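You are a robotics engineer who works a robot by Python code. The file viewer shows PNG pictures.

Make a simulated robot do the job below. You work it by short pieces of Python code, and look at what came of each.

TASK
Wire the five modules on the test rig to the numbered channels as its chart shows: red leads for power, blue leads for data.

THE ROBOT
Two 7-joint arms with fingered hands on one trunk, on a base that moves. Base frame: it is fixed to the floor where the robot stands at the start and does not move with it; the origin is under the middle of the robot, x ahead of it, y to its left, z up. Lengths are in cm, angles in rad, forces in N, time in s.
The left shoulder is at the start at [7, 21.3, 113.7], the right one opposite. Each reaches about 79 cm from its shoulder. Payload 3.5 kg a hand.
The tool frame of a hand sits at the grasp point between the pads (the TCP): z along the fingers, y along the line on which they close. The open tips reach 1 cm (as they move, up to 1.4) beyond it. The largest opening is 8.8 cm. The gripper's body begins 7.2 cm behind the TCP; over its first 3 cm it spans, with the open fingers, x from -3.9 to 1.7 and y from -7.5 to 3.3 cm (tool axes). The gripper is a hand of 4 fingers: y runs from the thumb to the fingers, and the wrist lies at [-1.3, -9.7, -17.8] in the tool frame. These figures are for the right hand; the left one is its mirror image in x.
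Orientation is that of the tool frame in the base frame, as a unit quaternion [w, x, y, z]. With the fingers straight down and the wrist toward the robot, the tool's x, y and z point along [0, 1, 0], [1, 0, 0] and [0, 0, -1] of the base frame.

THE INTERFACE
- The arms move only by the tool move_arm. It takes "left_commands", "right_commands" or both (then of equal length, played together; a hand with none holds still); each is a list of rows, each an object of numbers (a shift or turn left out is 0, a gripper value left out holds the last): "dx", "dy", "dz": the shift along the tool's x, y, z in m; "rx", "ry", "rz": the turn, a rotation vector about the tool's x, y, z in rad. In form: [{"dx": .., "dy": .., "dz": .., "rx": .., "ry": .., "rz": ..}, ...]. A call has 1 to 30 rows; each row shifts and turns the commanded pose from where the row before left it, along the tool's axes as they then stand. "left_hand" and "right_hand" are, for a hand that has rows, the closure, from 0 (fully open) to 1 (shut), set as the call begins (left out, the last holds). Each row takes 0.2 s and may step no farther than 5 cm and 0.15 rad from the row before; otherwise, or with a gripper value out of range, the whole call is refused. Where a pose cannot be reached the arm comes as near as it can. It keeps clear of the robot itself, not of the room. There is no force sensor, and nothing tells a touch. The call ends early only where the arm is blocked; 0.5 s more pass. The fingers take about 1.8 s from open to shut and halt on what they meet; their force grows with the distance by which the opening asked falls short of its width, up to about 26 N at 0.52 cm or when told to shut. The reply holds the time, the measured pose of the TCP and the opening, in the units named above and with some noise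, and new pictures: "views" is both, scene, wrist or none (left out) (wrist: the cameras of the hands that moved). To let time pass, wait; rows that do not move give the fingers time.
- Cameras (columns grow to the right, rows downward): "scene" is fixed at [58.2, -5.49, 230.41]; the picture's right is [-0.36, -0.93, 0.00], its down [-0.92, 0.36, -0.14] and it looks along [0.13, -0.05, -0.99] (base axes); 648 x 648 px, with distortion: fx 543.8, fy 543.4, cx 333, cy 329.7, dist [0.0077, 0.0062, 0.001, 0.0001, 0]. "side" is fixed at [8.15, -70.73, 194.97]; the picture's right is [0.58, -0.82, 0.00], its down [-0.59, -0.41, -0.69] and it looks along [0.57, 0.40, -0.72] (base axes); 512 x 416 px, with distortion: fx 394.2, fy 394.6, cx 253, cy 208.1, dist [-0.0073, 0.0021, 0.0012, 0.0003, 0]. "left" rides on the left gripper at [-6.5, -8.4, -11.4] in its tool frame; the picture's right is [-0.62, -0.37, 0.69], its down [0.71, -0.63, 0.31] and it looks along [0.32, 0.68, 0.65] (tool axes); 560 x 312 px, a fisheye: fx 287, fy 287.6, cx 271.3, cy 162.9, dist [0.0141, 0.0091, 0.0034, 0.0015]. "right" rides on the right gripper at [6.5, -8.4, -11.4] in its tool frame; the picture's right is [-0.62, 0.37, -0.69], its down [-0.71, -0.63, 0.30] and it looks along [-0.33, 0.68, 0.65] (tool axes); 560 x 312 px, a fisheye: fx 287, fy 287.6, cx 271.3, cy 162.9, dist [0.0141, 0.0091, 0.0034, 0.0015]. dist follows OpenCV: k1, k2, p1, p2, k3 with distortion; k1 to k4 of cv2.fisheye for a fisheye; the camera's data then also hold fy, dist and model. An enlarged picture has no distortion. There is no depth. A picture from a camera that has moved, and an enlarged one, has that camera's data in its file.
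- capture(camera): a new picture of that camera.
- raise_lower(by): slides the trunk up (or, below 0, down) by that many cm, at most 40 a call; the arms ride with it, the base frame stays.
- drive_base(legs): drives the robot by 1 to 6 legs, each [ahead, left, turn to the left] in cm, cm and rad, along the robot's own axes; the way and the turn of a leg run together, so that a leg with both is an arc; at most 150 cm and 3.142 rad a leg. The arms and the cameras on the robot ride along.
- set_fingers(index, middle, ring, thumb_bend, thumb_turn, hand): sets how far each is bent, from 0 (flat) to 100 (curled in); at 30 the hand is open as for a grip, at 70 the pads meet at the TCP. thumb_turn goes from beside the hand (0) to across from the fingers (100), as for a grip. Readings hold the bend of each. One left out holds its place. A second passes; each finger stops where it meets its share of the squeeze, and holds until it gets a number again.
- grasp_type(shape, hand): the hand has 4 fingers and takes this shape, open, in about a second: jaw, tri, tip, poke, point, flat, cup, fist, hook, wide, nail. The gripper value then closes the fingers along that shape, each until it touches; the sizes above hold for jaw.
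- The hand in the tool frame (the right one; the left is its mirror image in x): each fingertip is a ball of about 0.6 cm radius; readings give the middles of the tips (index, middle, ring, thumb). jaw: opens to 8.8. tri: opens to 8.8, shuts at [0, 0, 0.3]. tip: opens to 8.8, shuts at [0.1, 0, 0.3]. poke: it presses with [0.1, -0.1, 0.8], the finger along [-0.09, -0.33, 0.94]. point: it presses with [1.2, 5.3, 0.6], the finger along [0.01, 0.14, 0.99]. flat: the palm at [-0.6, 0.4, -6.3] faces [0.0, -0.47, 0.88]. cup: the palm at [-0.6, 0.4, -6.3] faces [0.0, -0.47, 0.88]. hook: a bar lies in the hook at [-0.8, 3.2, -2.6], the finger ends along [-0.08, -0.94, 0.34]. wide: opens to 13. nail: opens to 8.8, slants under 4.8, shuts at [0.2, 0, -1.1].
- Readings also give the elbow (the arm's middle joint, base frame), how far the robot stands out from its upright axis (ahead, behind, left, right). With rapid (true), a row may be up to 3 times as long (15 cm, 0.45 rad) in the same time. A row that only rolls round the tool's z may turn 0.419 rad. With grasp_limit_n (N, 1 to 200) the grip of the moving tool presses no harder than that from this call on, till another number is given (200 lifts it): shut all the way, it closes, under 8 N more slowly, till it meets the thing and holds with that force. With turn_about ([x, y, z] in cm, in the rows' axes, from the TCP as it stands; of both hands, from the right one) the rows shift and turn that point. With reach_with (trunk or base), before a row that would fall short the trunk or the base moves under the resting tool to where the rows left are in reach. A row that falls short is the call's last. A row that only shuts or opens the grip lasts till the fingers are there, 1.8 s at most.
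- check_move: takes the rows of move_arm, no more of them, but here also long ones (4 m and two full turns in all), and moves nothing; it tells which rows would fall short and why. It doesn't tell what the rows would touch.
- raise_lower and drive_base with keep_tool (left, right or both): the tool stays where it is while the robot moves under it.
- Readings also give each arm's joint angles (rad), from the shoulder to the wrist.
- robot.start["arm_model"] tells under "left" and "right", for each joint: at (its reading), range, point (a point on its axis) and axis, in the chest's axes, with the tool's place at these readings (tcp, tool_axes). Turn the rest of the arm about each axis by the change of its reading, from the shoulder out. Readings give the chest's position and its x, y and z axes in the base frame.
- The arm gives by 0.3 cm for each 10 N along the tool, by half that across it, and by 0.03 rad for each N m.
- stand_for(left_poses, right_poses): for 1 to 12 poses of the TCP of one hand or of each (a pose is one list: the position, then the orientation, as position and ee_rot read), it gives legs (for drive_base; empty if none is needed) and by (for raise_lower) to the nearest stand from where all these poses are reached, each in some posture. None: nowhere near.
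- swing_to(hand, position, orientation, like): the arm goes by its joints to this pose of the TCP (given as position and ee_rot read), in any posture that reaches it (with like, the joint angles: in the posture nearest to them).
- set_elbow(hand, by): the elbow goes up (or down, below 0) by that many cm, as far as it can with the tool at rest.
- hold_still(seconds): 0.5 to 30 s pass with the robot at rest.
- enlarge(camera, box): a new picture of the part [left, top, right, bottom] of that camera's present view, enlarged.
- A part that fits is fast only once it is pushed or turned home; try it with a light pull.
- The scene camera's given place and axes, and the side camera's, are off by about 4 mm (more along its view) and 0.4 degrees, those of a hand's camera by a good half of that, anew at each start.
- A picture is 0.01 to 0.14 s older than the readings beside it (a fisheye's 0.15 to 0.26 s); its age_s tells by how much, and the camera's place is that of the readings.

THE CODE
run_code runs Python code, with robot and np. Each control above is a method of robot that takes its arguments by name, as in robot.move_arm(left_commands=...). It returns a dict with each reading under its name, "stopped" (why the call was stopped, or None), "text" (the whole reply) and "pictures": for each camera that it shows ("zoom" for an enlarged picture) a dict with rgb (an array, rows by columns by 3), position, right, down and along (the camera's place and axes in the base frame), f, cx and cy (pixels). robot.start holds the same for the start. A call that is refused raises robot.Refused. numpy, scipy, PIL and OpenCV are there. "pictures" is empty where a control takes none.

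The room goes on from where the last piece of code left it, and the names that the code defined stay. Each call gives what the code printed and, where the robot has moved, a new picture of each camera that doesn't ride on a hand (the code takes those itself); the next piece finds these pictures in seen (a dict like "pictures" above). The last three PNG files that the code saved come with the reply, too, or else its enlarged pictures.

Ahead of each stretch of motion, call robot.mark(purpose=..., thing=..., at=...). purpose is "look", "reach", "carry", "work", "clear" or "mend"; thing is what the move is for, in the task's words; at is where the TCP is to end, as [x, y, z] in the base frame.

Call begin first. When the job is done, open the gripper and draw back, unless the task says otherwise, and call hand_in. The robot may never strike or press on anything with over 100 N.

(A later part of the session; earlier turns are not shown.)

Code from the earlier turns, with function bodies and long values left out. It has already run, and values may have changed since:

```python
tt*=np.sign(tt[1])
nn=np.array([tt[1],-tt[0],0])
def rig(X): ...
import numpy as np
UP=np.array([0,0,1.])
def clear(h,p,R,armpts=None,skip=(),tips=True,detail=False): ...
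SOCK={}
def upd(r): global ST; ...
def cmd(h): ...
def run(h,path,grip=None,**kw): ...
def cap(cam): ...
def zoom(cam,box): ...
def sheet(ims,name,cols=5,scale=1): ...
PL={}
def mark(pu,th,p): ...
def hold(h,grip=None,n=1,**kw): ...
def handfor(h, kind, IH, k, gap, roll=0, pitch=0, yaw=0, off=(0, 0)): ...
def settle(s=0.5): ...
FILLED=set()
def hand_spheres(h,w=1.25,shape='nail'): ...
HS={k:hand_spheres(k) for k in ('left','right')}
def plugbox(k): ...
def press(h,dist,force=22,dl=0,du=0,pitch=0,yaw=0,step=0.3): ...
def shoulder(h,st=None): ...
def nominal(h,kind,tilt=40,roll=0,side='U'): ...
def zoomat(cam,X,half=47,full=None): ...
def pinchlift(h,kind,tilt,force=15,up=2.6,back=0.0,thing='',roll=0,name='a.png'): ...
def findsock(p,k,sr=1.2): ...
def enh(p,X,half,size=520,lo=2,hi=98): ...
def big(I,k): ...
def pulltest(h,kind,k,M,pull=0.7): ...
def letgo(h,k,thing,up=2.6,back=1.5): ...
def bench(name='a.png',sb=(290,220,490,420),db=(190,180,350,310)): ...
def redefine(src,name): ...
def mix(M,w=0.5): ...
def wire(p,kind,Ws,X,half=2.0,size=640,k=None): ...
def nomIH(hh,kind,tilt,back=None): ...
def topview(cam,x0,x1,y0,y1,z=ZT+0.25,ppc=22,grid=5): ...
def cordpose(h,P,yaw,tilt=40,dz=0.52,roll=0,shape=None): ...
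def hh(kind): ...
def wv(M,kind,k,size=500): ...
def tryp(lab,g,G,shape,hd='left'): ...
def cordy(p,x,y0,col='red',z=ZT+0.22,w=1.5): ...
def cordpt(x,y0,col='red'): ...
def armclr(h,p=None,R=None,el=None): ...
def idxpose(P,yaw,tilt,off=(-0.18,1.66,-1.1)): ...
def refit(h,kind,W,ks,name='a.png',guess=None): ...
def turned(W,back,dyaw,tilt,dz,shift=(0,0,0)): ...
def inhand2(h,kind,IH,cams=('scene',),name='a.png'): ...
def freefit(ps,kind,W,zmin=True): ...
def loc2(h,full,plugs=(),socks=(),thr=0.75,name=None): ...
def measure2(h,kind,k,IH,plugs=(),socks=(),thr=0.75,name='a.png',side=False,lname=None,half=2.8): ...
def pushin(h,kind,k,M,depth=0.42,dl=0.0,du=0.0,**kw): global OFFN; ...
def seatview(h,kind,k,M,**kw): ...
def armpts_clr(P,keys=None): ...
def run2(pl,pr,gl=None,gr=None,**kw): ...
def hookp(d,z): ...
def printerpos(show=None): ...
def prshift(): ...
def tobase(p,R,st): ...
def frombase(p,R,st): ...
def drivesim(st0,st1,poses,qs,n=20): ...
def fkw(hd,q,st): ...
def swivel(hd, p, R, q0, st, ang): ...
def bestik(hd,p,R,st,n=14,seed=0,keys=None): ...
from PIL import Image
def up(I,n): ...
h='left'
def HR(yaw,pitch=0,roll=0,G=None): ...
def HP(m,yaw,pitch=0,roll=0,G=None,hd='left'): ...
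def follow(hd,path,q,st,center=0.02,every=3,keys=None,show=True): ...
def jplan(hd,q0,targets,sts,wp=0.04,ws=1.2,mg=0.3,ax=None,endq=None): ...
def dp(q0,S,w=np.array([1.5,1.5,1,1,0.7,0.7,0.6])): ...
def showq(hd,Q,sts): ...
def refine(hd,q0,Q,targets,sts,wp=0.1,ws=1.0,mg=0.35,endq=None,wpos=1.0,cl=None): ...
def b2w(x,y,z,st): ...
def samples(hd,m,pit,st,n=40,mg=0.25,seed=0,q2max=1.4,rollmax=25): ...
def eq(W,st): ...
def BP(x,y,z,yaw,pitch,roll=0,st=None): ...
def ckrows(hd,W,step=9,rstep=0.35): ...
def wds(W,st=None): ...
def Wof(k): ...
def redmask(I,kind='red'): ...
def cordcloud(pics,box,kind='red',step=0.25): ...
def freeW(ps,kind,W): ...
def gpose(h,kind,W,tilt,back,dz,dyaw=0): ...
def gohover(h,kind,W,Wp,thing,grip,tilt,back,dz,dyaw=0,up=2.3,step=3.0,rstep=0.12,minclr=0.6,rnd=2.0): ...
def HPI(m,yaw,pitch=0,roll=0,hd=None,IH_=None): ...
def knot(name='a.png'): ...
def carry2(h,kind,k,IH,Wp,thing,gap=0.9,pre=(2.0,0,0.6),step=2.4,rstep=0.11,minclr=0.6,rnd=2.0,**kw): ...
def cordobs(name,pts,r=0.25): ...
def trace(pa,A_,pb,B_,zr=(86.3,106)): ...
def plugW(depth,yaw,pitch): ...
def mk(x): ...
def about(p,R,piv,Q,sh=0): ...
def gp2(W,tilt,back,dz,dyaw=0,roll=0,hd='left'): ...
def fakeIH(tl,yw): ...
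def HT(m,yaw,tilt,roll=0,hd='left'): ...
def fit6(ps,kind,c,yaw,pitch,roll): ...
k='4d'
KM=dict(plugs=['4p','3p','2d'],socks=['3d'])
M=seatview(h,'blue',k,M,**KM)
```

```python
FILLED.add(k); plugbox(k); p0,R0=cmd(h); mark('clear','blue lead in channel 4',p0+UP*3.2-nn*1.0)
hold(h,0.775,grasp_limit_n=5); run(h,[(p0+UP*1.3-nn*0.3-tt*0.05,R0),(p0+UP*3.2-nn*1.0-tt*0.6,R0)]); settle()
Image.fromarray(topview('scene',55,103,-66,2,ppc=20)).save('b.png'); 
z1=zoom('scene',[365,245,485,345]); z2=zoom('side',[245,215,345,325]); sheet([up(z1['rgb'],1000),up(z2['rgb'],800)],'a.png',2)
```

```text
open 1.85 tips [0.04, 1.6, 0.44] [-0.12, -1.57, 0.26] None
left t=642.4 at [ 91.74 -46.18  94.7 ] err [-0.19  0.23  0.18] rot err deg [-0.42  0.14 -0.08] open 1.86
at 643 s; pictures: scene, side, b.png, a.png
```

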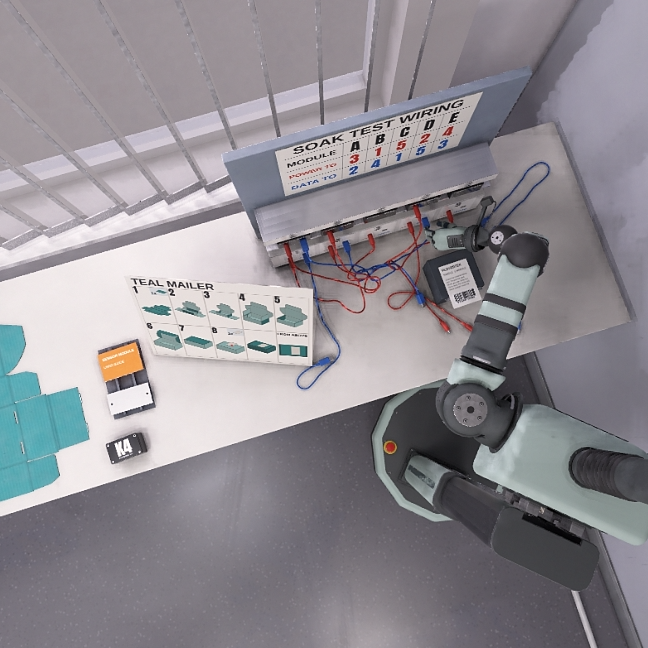

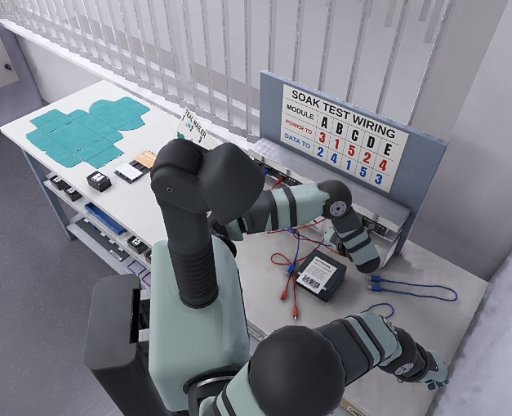

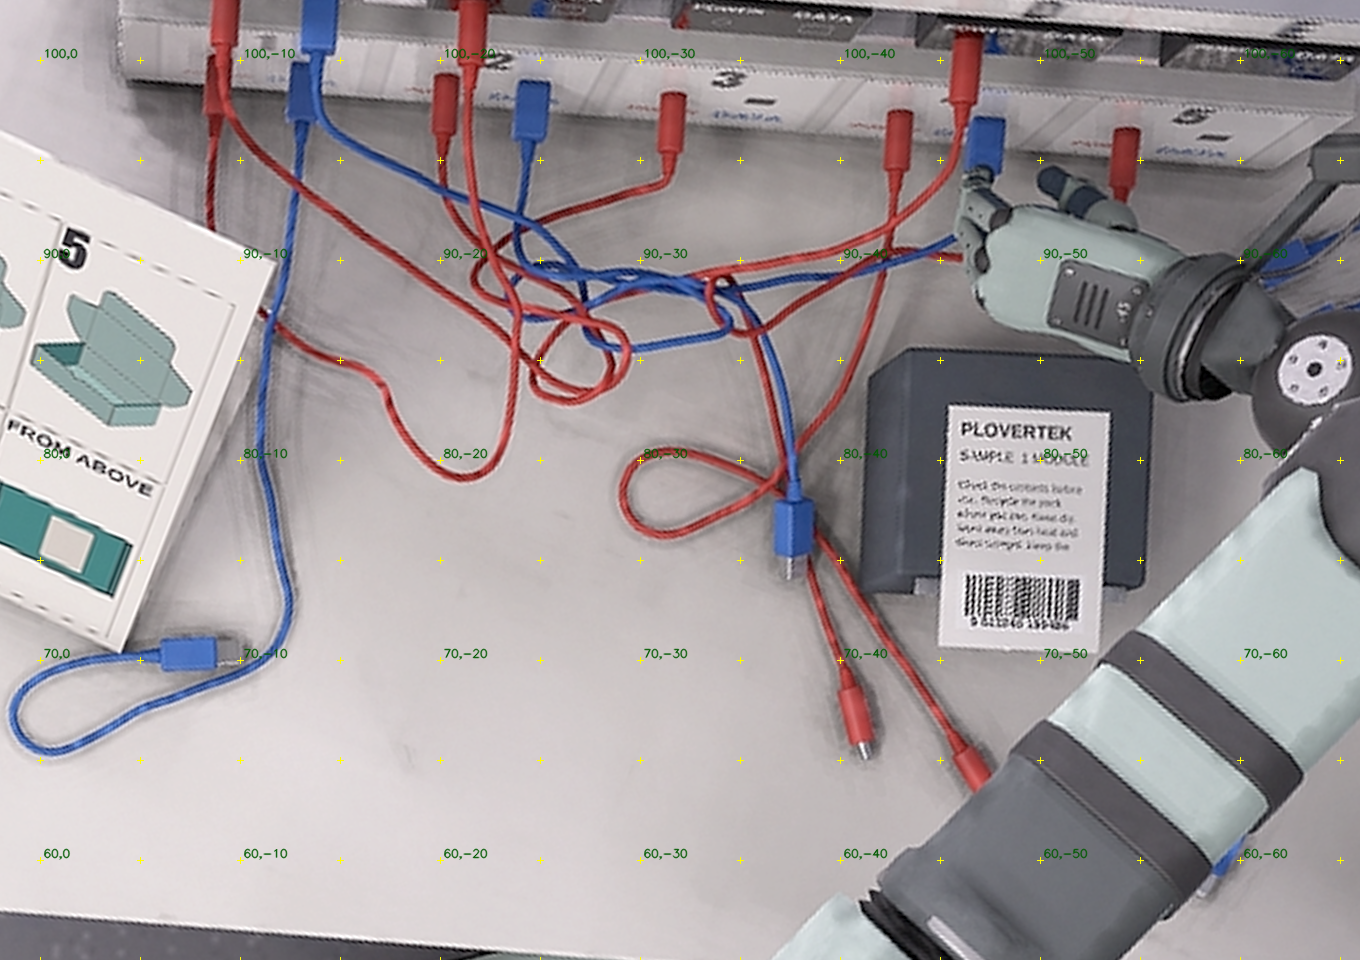

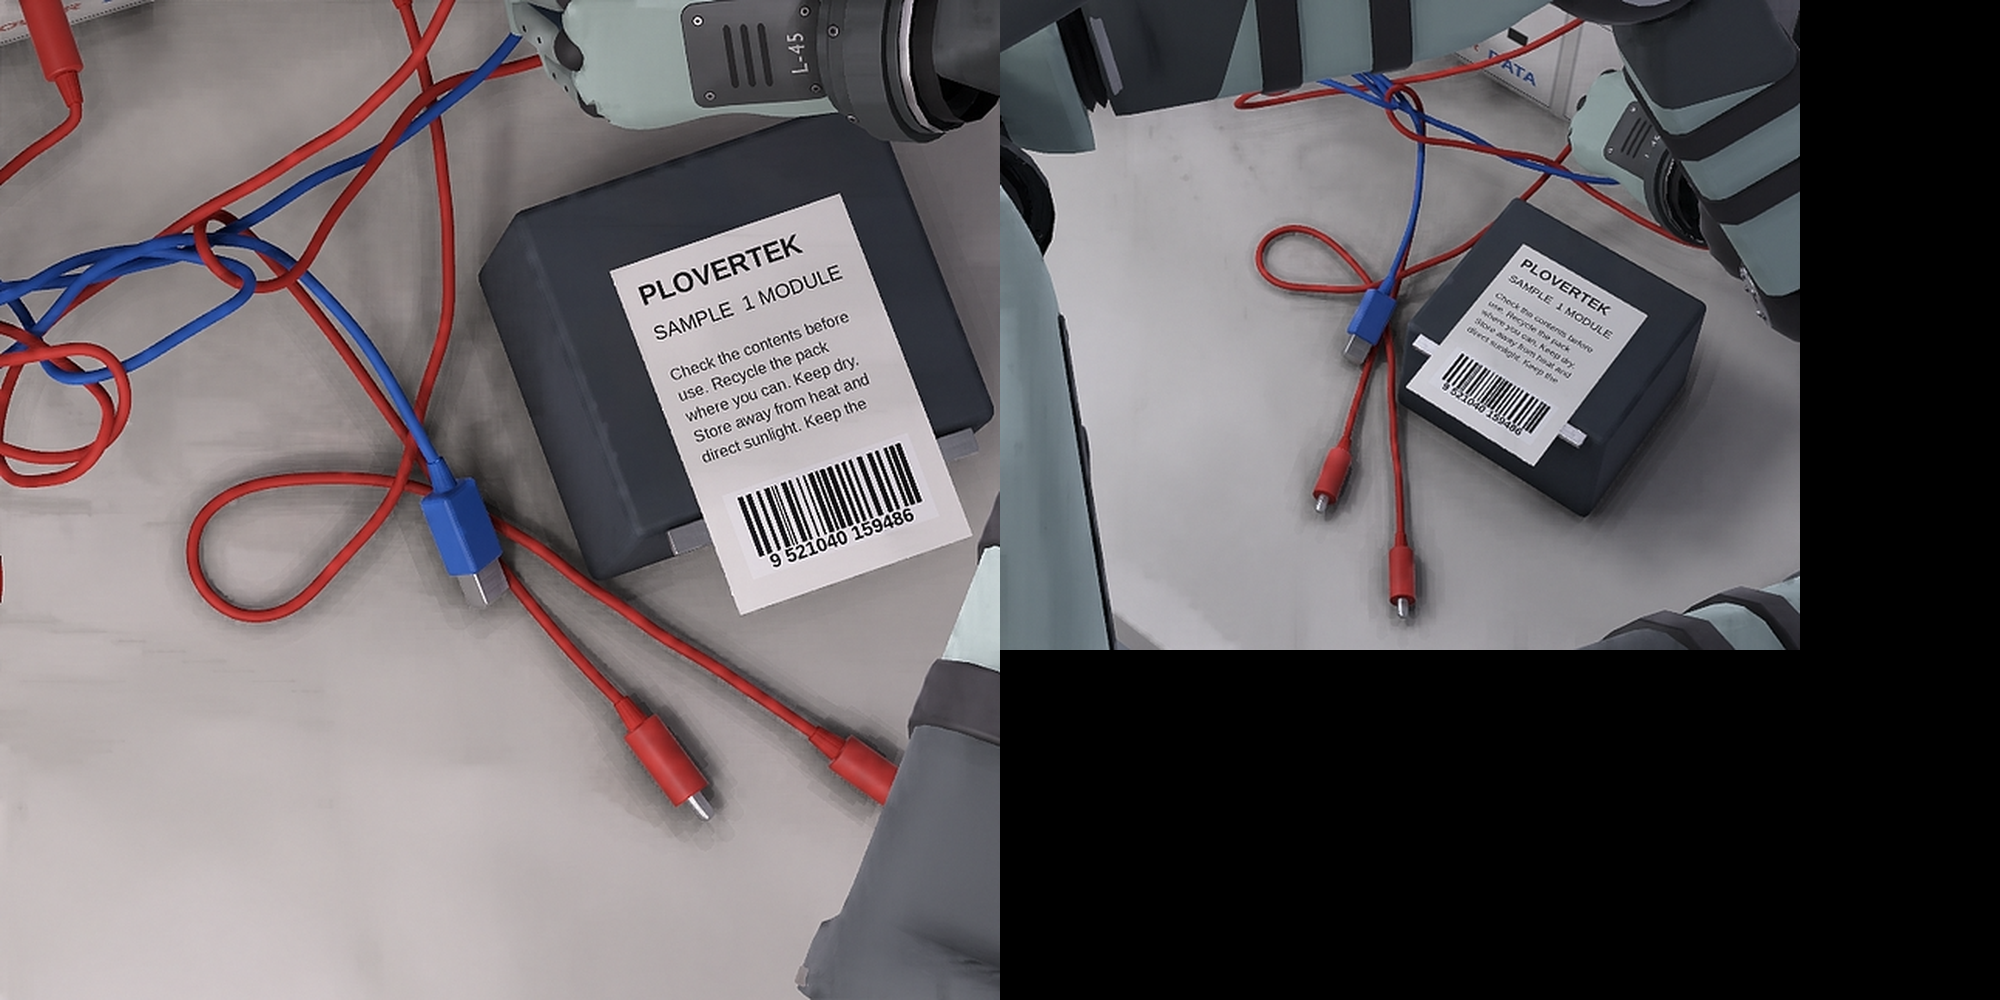

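```python
c=np.array([87,-30,90.]); z1=zoomat('scene',c,62); z2=zoomat('side',c,50); full=cap(h); z3=zoomat(h,c,130,full)
Image.fromarray(up(enh(z1,c,7.5,648,0,100)[0],1300)).save('a.png'); sheet([up(z2['rgb'],1000),up(z3['rgb'],900)],'b.png',2); Image.fromarray(up(full['rgb'],1400)).save('c.png')
```

```text
at 643 s; pictures: a.png, b.png, c.png
```

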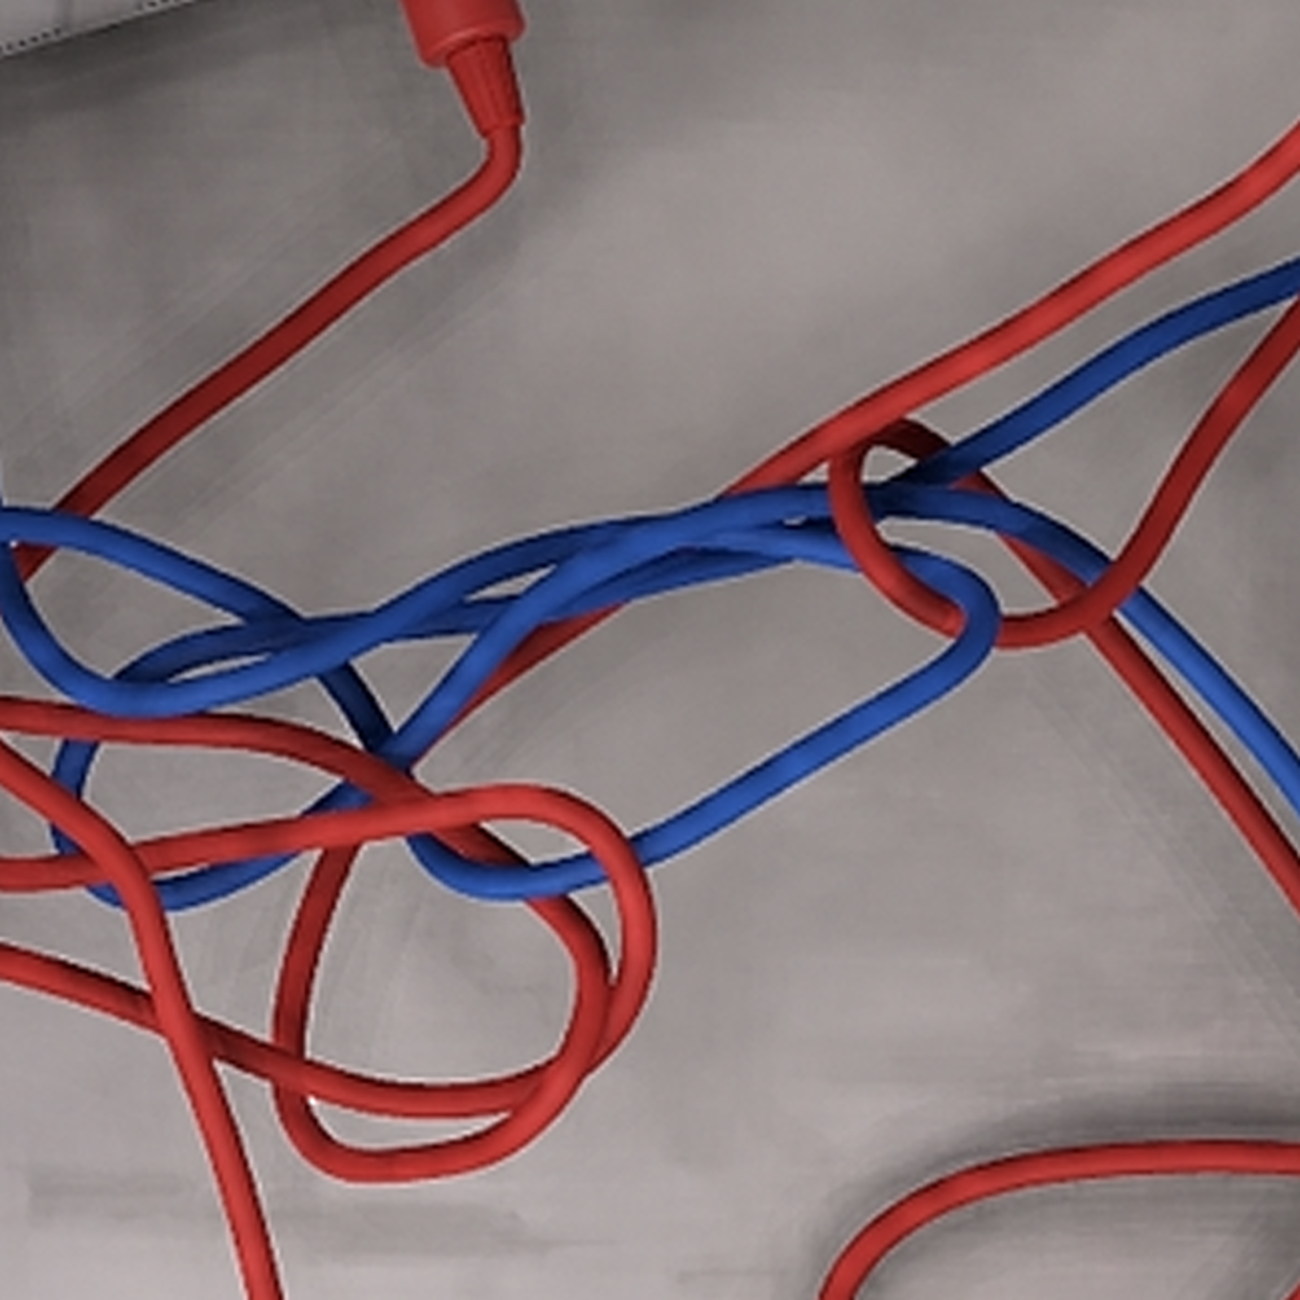

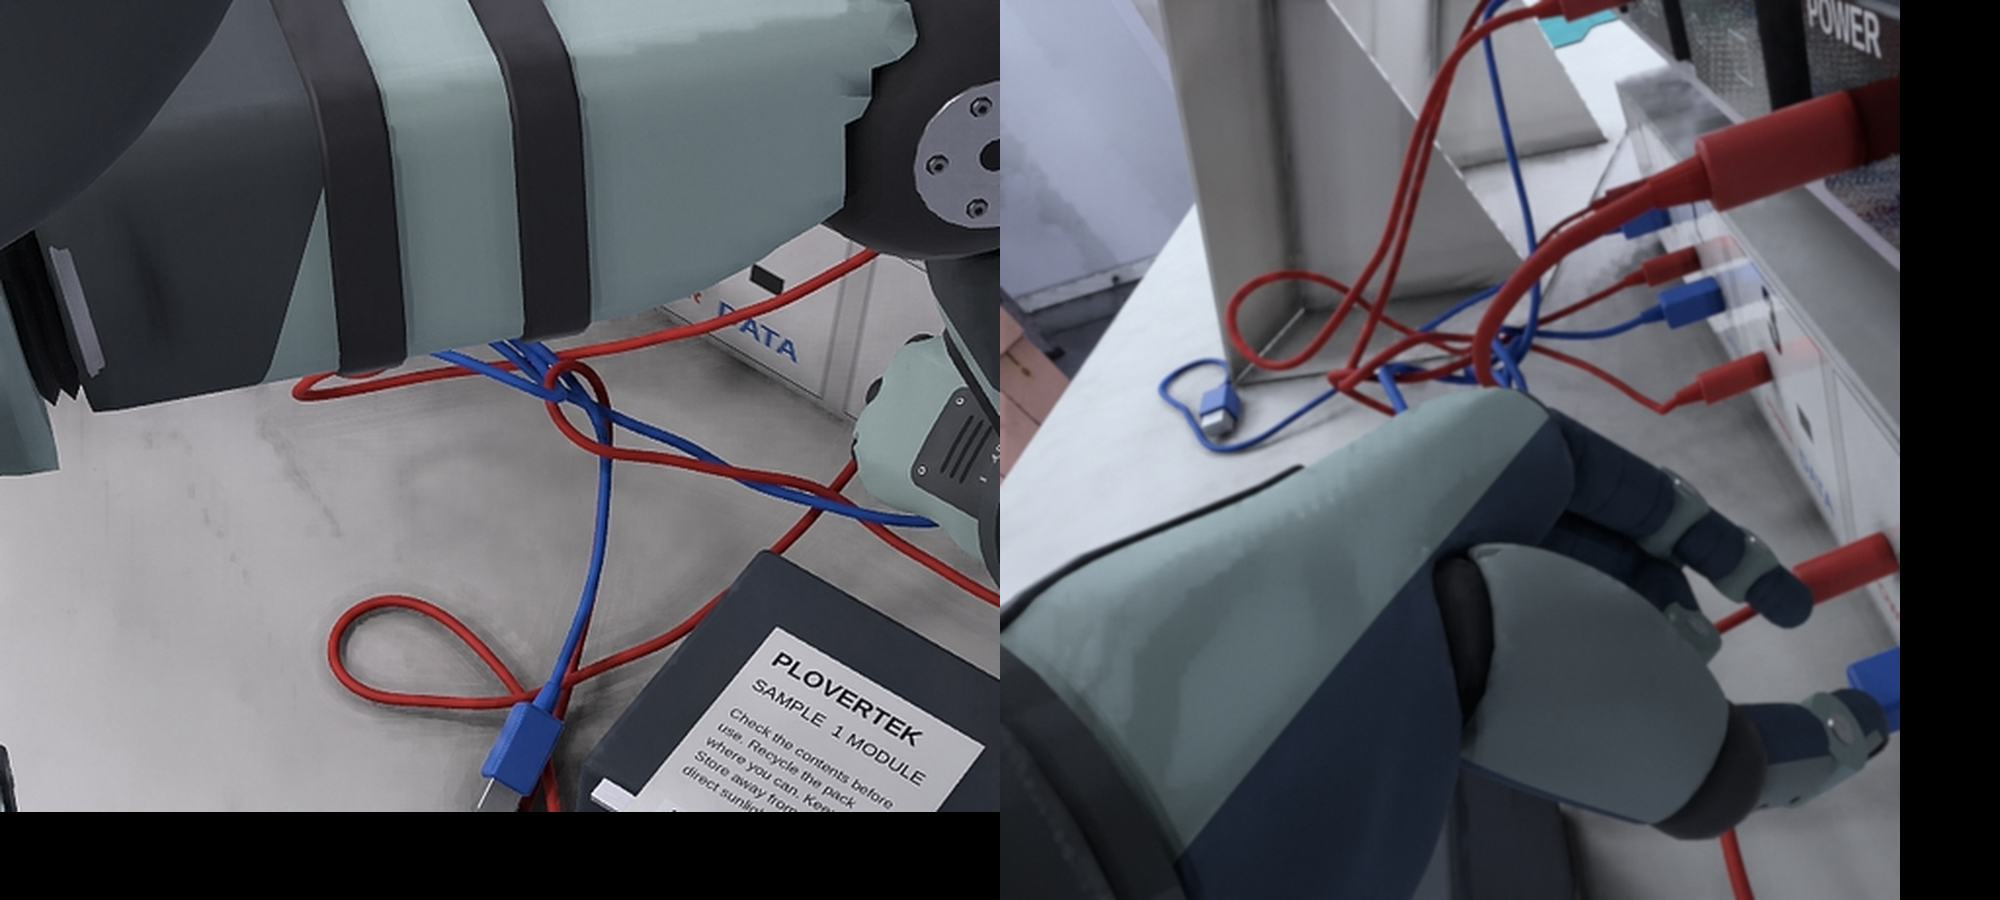

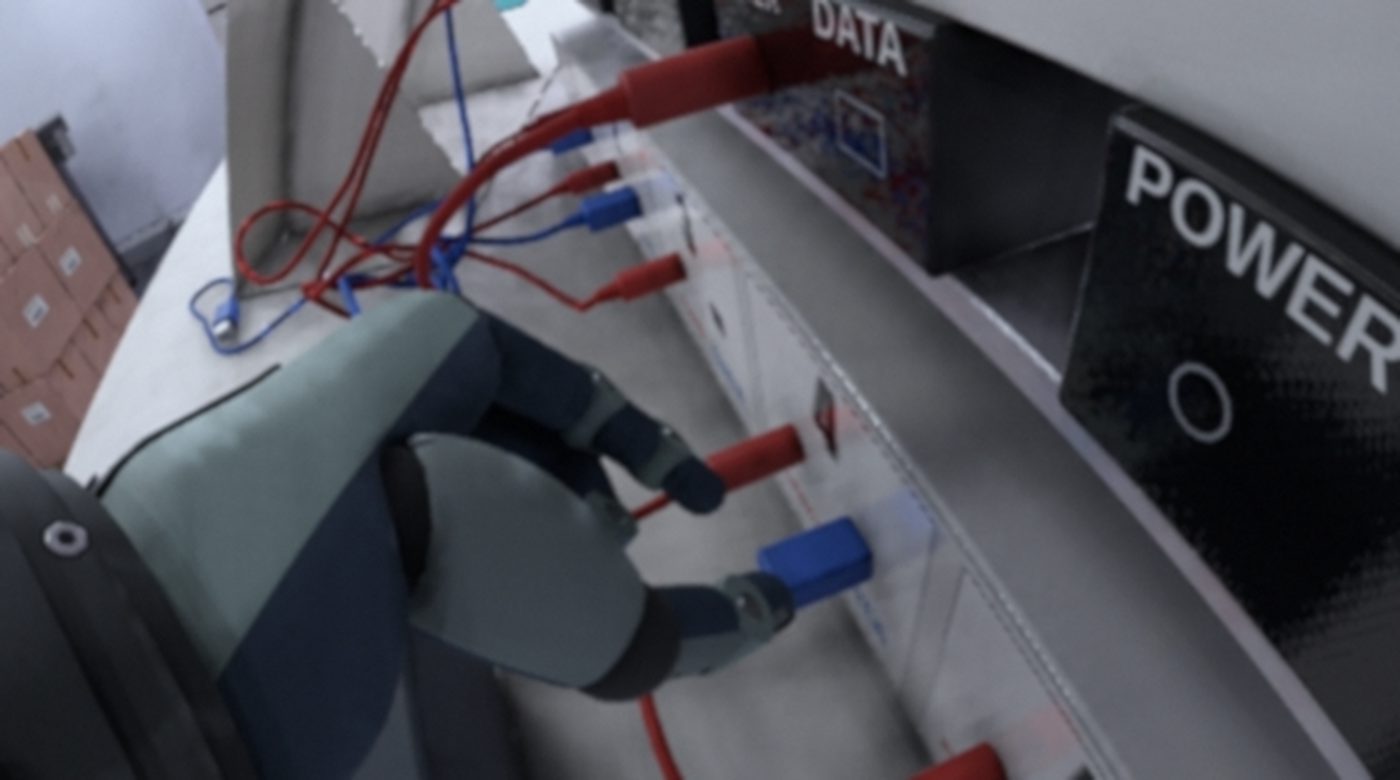

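```python
ps=cap('scene')
svr=ST['right_shape']; ST['right_shape']='tip'; HS['right']=hand_spheres('right',1.55,'tip')
NB=nominal('right','blue',38)
tg={kk:gp2(PL[kk],41,2.1,0.09,hd='right') for kk in('b4a','b4b','b5a','b5b')}
for kk in tg: print(kk,clear('right',*tg[kk],detail=True,tips=False))
tg.update({kk:handfor('right','blue',NB,kk,-1.5) for kk in('3d','5d','Dd','Ed')})
def wdr(p,R,st): return round(float(np.linalg.norm(p+R@np.array([-1.26,-9.69,-17.79])-shoulder('right',st))))
for st_ in [(28.5,-34,0.3,113.6),(29,-34,0.45,113.6),(28.5,-38,0.35,118),(29,-36,0.55,118)]:
    print(st_,round(rig(np.array([st_[0],st_[1],0]))[0],1))
    for kk,(p,R) in tg.items():
        if kk in('b5a','Dd'): continue
        b=bestik('right',p,R,st_,n=7,keys=['table','wall','printer','rig','rigtop','board']); print('   ',kk,wdr(p,R,st_),b[0] if b else None)
ST['right_shape']=svr; HS['right']=hand_spheres('right',2.5,'tip')
```

```text
b4a {'table': 1.0, 'rig': 0.5}
b4b {'table': 1.0, 'rig': 4.0}
b5a {'table': 1.0, 'printer': 4.4, 'label': 4.7}
b5b {'table': 1.0}
(28.5, -34, 0.3, 113.6) 67.9
    b4a 54 (0.99, array([ 1.71,  1.22,  0.79,  1.02,  0.1 , -1.  , -0.96]), array([ 61., -74., 113.]), (6.5, 'table'))
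    b4b 52 (1.04, array([ 1.83,  1.35,  0.76,  1.15,  0.27, -0.96, -1.13]), array([ 58., -77., 114.]), (6.5, 'table'))
    b5b 37 (0.44, array([ 2.31,  0.78, -0.87,  1.94, -1.02, -0.81, -1.15]), array([ 63., -69., 126.]), (6.5, 'table'))
    3d 51 (0.07, array([ 1.83, -0.33,  0.3 ,  0.91,  1.32, -0.42,  1.66]), array([ 65., -34., 118.]), (2.9, 'cordR4_1'))
    5d 42 (0.47, array([ 2.16,  0.07,  0.05,  1.71,  0.9 , -0.02,  1.91]), array([ 67., -46., 128.]), (4.0, 'printer'))
    Ed 41 (0.44, array([ 2.45,  0.13,  0.12,  1.74,  1.02, -0.15,  1.68]), array([ 62., -49., 134.]), (9.0, 'rigtop'))
(29, -34, 0.45, 113.6) 67.5
    b4a 53 (0.99, array([ 1.78,  1.5 ,  0.9 ,  1.09,  0.47, -0.97, -1.27]), array([ 62., -74., 113.]), (6.5, 'table'))
    b4b 51 (0.81, array([ 1.73,  1.62,  1.05,  1.17,  0.66, -0.93, -1.43]), array([ 59., -76., 112.]), (6.6, 'table'))
    b5b 36 (0.39, array([ 1.47,  2.06,  1.32,  1.97,  1.08, -0.83, -1.97]), array([ 46., -80., 114.]), (3.2, 'wall'))
    3d 47 (0.19, array([ 1.96, -0.12,  0.32,  1.26,  1.28, -0.33,  1.86]), array([ 68., -34., 122.]), (2.9, 'cordR4_1'))
    5d 38 (0.59, array([ 2.23,  0.21, -0.08,  1.88,  0.87,  0.07,  1.98]), array([ 69., -45., 129.]), (4.0, 'printer'))
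    Ed 37 (0.41, array([ 2.56,  0.14, -0.14,  1.93,  0.86, -0.13,  1.78]), array([ 63., -46., 136.]), (9.0, 'rigtop'))
(28.5, -38, 0.35, 118) 67.6
    b4a 53 (1.06, array([ 1.56,  1.25,  0.84,  1.1 , -0.03, -0.87, -0.91]), array([ 62., -77., 116.]), (6.5, 'table'))
    b4b 51 (1.17, array([ 1.65,  1.37,  0.81,  1.23,  0.08, -0.84, -1.04]), array([ 60., -80., 117.]), (4.4, 'wall'))
    b5b 36 (0.54, array([ 1.73,  1.82,  0.96,  1.98,  0.88, -0.67, -1.83]), array([ 48., -84., 116.]), (-1.5, 'wall'))
    3d 53 (0.05, array([ 1.42, -0.21,  1.95,  0.08,  1.42,  1.31,  0.88]), array([ 66., -38., 115.]), (2.8, 'cordR4_1'))
    5d 43 (0.44, array([ 2.03,  0.04,  0.08,  1.66,  0.94, -0.02,  2.02]), array([ 69., -47., 129.]), (4.0, 'printer'))
    Ed 40 (0.4, array([ 2.35,  0.  ,  0.03,  1.78,  0.9 , -0.19,  1.88]), array([ 64., -48., 137.]), (9.0, 'rigtop'))
(29, -36, 0.55, 118) 67.3
    b4a 53 (0.97, array([ 1.61,  1.6 ,  0.84,  1.14,  0.12, -0.94, -1.1 ]), array([ 63., -75., 116.]), (6.5, 'table'))
    b4b 51 (0.85, array([ 1.59,  1.72,  0.94,  1.23,  0.29, -0.92, -1.26]), array([ 60., -77., 116.]), (6.5, 'table'))
    b5b 37 (0.47, array([ 1.31,  2.1 ,  1.16,  1.96,  0.76, -0.8 , -1.96]), array([ 50., -80., 120.]), (3.4, 'wall'))
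    3d 47 (0.24, array([ 1.9 , -0.16,  0.1 ,  1.33,  1.06, -0.42,  2.08]), array([ 68., -31., 125.]), (2.9, 'cordR4_1'))
    5d 38 (0.59, array([ 2.12,  0.28, -0.11,  1.88,  0.88,  0.14,  2.09]), array([ 72., -44., 130.]), (4.0, 'printer'))
    Ed 36 (0.49, array([ 2.48,  0.21, -0.2 ,  2.  ,  0.86, -0.03,  1.91]), array([ 67., -46., 139.]), (9.0, 'rigtop'))
at 643 s; pictures: none, as the robot has not moved
```

```python
import inspect
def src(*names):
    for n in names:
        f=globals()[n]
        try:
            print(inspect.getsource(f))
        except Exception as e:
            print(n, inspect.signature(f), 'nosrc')
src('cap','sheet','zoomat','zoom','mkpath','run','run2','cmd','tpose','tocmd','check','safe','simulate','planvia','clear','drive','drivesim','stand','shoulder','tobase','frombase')
```

```text
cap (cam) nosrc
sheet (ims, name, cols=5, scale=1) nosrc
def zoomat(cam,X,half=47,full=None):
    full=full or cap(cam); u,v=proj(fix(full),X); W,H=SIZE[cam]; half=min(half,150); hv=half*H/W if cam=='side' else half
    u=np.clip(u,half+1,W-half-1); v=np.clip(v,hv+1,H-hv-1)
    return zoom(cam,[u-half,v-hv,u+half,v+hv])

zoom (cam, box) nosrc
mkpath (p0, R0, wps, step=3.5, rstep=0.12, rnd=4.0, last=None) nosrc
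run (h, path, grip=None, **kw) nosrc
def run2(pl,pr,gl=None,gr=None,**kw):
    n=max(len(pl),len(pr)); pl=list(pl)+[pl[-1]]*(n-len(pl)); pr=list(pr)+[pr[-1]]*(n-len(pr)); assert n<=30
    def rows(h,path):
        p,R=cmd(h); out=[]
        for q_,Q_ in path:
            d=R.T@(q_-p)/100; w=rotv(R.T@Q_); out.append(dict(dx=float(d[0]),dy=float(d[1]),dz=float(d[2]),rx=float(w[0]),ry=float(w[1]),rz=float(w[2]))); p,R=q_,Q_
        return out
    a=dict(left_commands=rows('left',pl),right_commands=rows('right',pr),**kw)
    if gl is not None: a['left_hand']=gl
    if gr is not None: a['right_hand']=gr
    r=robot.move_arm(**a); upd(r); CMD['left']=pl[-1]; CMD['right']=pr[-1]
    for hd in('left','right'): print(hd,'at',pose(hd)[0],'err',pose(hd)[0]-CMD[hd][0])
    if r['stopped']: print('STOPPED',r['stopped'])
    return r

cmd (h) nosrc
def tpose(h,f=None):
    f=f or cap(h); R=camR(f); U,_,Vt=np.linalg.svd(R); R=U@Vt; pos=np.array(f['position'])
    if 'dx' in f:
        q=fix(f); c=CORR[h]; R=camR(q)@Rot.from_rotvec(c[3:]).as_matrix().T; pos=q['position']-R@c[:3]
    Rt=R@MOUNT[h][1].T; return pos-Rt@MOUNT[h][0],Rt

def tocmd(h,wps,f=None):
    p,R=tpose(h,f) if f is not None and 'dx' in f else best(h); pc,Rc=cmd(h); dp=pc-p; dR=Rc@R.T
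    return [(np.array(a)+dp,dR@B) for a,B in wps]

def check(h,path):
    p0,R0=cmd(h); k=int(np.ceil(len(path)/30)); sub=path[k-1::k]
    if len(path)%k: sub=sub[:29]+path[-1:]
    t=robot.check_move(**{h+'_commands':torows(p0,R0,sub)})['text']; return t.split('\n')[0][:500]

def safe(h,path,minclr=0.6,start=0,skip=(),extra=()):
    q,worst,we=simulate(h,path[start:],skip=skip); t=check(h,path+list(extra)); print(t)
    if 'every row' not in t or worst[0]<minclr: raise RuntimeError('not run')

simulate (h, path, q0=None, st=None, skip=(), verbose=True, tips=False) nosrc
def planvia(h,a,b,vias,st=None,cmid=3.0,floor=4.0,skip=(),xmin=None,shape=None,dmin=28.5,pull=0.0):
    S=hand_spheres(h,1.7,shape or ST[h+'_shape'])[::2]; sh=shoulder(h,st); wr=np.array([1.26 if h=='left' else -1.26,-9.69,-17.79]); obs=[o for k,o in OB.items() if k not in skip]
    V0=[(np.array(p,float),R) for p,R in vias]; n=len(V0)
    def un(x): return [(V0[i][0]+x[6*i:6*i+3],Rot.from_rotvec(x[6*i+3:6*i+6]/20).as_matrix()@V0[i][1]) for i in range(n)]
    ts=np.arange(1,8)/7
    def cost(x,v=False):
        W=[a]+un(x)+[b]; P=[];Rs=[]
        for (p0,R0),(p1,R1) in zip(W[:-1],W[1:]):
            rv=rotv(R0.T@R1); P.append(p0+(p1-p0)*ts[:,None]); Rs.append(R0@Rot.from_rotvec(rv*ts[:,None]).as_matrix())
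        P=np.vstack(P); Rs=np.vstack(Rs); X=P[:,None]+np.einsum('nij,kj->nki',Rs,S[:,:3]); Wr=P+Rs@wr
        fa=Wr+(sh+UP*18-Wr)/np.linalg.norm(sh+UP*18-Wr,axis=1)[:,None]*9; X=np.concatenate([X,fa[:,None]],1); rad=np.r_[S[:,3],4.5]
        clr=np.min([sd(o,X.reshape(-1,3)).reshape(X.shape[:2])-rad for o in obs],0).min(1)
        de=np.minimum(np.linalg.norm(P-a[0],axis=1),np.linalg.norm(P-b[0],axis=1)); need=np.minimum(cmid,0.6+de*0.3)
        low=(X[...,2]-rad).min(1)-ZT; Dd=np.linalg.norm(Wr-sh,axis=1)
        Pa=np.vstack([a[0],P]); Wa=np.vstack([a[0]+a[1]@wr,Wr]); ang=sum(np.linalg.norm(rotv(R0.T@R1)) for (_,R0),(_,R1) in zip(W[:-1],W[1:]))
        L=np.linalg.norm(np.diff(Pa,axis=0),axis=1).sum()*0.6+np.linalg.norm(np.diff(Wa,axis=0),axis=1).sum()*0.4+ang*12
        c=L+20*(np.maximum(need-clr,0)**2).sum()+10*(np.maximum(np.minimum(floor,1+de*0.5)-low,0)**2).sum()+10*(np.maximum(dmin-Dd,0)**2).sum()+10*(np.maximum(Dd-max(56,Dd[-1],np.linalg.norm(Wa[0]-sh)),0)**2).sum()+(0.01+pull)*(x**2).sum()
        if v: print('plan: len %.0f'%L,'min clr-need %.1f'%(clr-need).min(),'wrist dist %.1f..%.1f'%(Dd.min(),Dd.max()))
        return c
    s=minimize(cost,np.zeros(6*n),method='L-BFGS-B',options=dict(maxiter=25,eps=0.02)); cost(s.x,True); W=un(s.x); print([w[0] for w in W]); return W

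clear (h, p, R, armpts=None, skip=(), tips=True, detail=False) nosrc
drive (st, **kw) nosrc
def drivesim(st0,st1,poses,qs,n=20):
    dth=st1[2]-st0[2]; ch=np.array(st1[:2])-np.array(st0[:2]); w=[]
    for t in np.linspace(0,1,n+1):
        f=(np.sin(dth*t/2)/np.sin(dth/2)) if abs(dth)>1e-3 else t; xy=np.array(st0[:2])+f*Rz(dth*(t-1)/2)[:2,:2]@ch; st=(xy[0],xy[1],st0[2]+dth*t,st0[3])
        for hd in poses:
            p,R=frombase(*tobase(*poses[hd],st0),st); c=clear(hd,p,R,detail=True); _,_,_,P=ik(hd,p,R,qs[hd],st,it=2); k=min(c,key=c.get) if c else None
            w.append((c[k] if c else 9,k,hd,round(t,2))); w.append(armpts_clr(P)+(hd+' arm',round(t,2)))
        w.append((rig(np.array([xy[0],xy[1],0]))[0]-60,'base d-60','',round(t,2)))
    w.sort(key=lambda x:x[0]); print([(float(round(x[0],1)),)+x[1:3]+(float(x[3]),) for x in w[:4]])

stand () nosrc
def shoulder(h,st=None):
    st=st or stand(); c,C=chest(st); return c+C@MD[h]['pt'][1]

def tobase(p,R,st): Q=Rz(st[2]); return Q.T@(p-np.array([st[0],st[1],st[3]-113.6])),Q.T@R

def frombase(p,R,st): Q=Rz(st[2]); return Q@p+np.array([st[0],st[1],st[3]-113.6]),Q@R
at 643 s; pictures: none, as the robot has not moved
```

```python
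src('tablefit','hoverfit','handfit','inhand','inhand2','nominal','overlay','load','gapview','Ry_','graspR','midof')
s=cap('scene'); d=cap('side')
Image.fromarray(up(s['rgb'],1100)).save('a.png'); Image.fromarray(up(d['rgb'],1100)).save('b.png')
```

```text
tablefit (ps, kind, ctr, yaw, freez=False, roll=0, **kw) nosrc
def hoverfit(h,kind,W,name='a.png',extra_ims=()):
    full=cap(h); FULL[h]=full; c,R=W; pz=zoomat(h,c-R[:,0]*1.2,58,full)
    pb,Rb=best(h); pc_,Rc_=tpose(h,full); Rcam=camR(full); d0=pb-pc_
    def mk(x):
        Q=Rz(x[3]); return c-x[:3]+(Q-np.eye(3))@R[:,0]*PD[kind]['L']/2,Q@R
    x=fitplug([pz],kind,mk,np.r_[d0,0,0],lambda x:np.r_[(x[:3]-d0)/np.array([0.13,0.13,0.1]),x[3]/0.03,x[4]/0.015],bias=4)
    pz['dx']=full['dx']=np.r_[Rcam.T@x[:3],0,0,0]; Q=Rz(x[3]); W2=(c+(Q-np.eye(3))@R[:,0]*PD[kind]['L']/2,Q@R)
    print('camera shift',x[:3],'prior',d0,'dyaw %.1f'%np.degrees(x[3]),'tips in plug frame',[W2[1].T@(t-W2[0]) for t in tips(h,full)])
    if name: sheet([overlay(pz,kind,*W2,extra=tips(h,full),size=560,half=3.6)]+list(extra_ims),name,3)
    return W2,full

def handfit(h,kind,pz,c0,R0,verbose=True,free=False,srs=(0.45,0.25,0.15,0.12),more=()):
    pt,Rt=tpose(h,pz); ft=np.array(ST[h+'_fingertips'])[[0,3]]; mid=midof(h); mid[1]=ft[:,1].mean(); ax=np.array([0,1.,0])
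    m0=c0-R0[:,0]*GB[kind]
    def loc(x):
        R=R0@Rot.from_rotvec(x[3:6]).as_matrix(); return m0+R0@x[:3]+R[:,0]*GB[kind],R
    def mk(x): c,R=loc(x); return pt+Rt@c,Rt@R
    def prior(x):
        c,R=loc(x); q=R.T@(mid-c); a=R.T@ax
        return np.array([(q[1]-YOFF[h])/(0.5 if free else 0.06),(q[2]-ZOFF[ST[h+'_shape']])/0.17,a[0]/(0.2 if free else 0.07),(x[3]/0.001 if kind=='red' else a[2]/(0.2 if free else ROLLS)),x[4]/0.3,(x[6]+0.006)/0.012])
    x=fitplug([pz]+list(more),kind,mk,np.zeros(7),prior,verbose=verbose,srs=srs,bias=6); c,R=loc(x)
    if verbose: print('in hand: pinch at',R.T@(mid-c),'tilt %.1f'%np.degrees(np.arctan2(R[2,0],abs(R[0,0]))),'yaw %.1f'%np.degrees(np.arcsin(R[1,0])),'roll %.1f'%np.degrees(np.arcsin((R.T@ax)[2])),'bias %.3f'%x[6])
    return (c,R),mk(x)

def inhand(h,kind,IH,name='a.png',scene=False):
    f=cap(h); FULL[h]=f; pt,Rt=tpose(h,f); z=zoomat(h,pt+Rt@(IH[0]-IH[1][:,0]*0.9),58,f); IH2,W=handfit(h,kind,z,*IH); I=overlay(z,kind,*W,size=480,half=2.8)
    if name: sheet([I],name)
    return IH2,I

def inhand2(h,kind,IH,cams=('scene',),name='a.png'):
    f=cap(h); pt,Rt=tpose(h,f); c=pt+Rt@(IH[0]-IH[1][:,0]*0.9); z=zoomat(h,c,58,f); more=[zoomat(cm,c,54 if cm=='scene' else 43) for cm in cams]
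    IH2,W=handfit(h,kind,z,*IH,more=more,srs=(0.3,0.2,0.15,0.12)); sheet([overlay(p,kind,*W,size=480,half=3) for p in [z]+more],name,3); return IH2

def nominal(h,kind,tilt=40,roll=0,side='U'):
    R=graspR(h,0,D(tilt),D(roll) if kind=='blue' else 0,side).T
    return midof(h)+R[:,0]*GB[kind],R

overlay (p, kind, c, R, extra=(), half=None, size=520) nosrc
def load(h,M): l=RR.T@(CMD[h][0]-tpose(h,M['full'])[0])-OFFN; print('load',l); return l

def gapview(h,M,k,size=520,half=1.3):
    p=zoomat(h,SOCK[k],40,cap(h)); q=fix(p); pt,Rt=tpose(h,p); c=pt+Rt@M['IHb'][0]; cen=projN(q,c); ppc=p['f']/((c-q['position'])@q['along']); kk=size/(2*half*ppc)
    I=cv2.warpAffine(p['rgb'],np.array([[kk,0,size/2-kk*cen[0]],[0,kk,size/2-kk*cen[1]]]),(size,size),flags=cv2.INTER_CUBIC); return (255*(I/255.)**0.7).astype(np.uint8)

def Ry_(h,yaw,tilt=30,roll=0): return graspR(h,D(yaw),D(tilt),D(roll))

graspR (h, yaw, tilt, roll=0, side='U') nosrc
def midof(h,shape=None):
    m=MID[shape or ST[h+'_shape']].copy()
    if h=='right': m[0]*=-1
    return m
at 643 s; pictures: a.png, b.png
```

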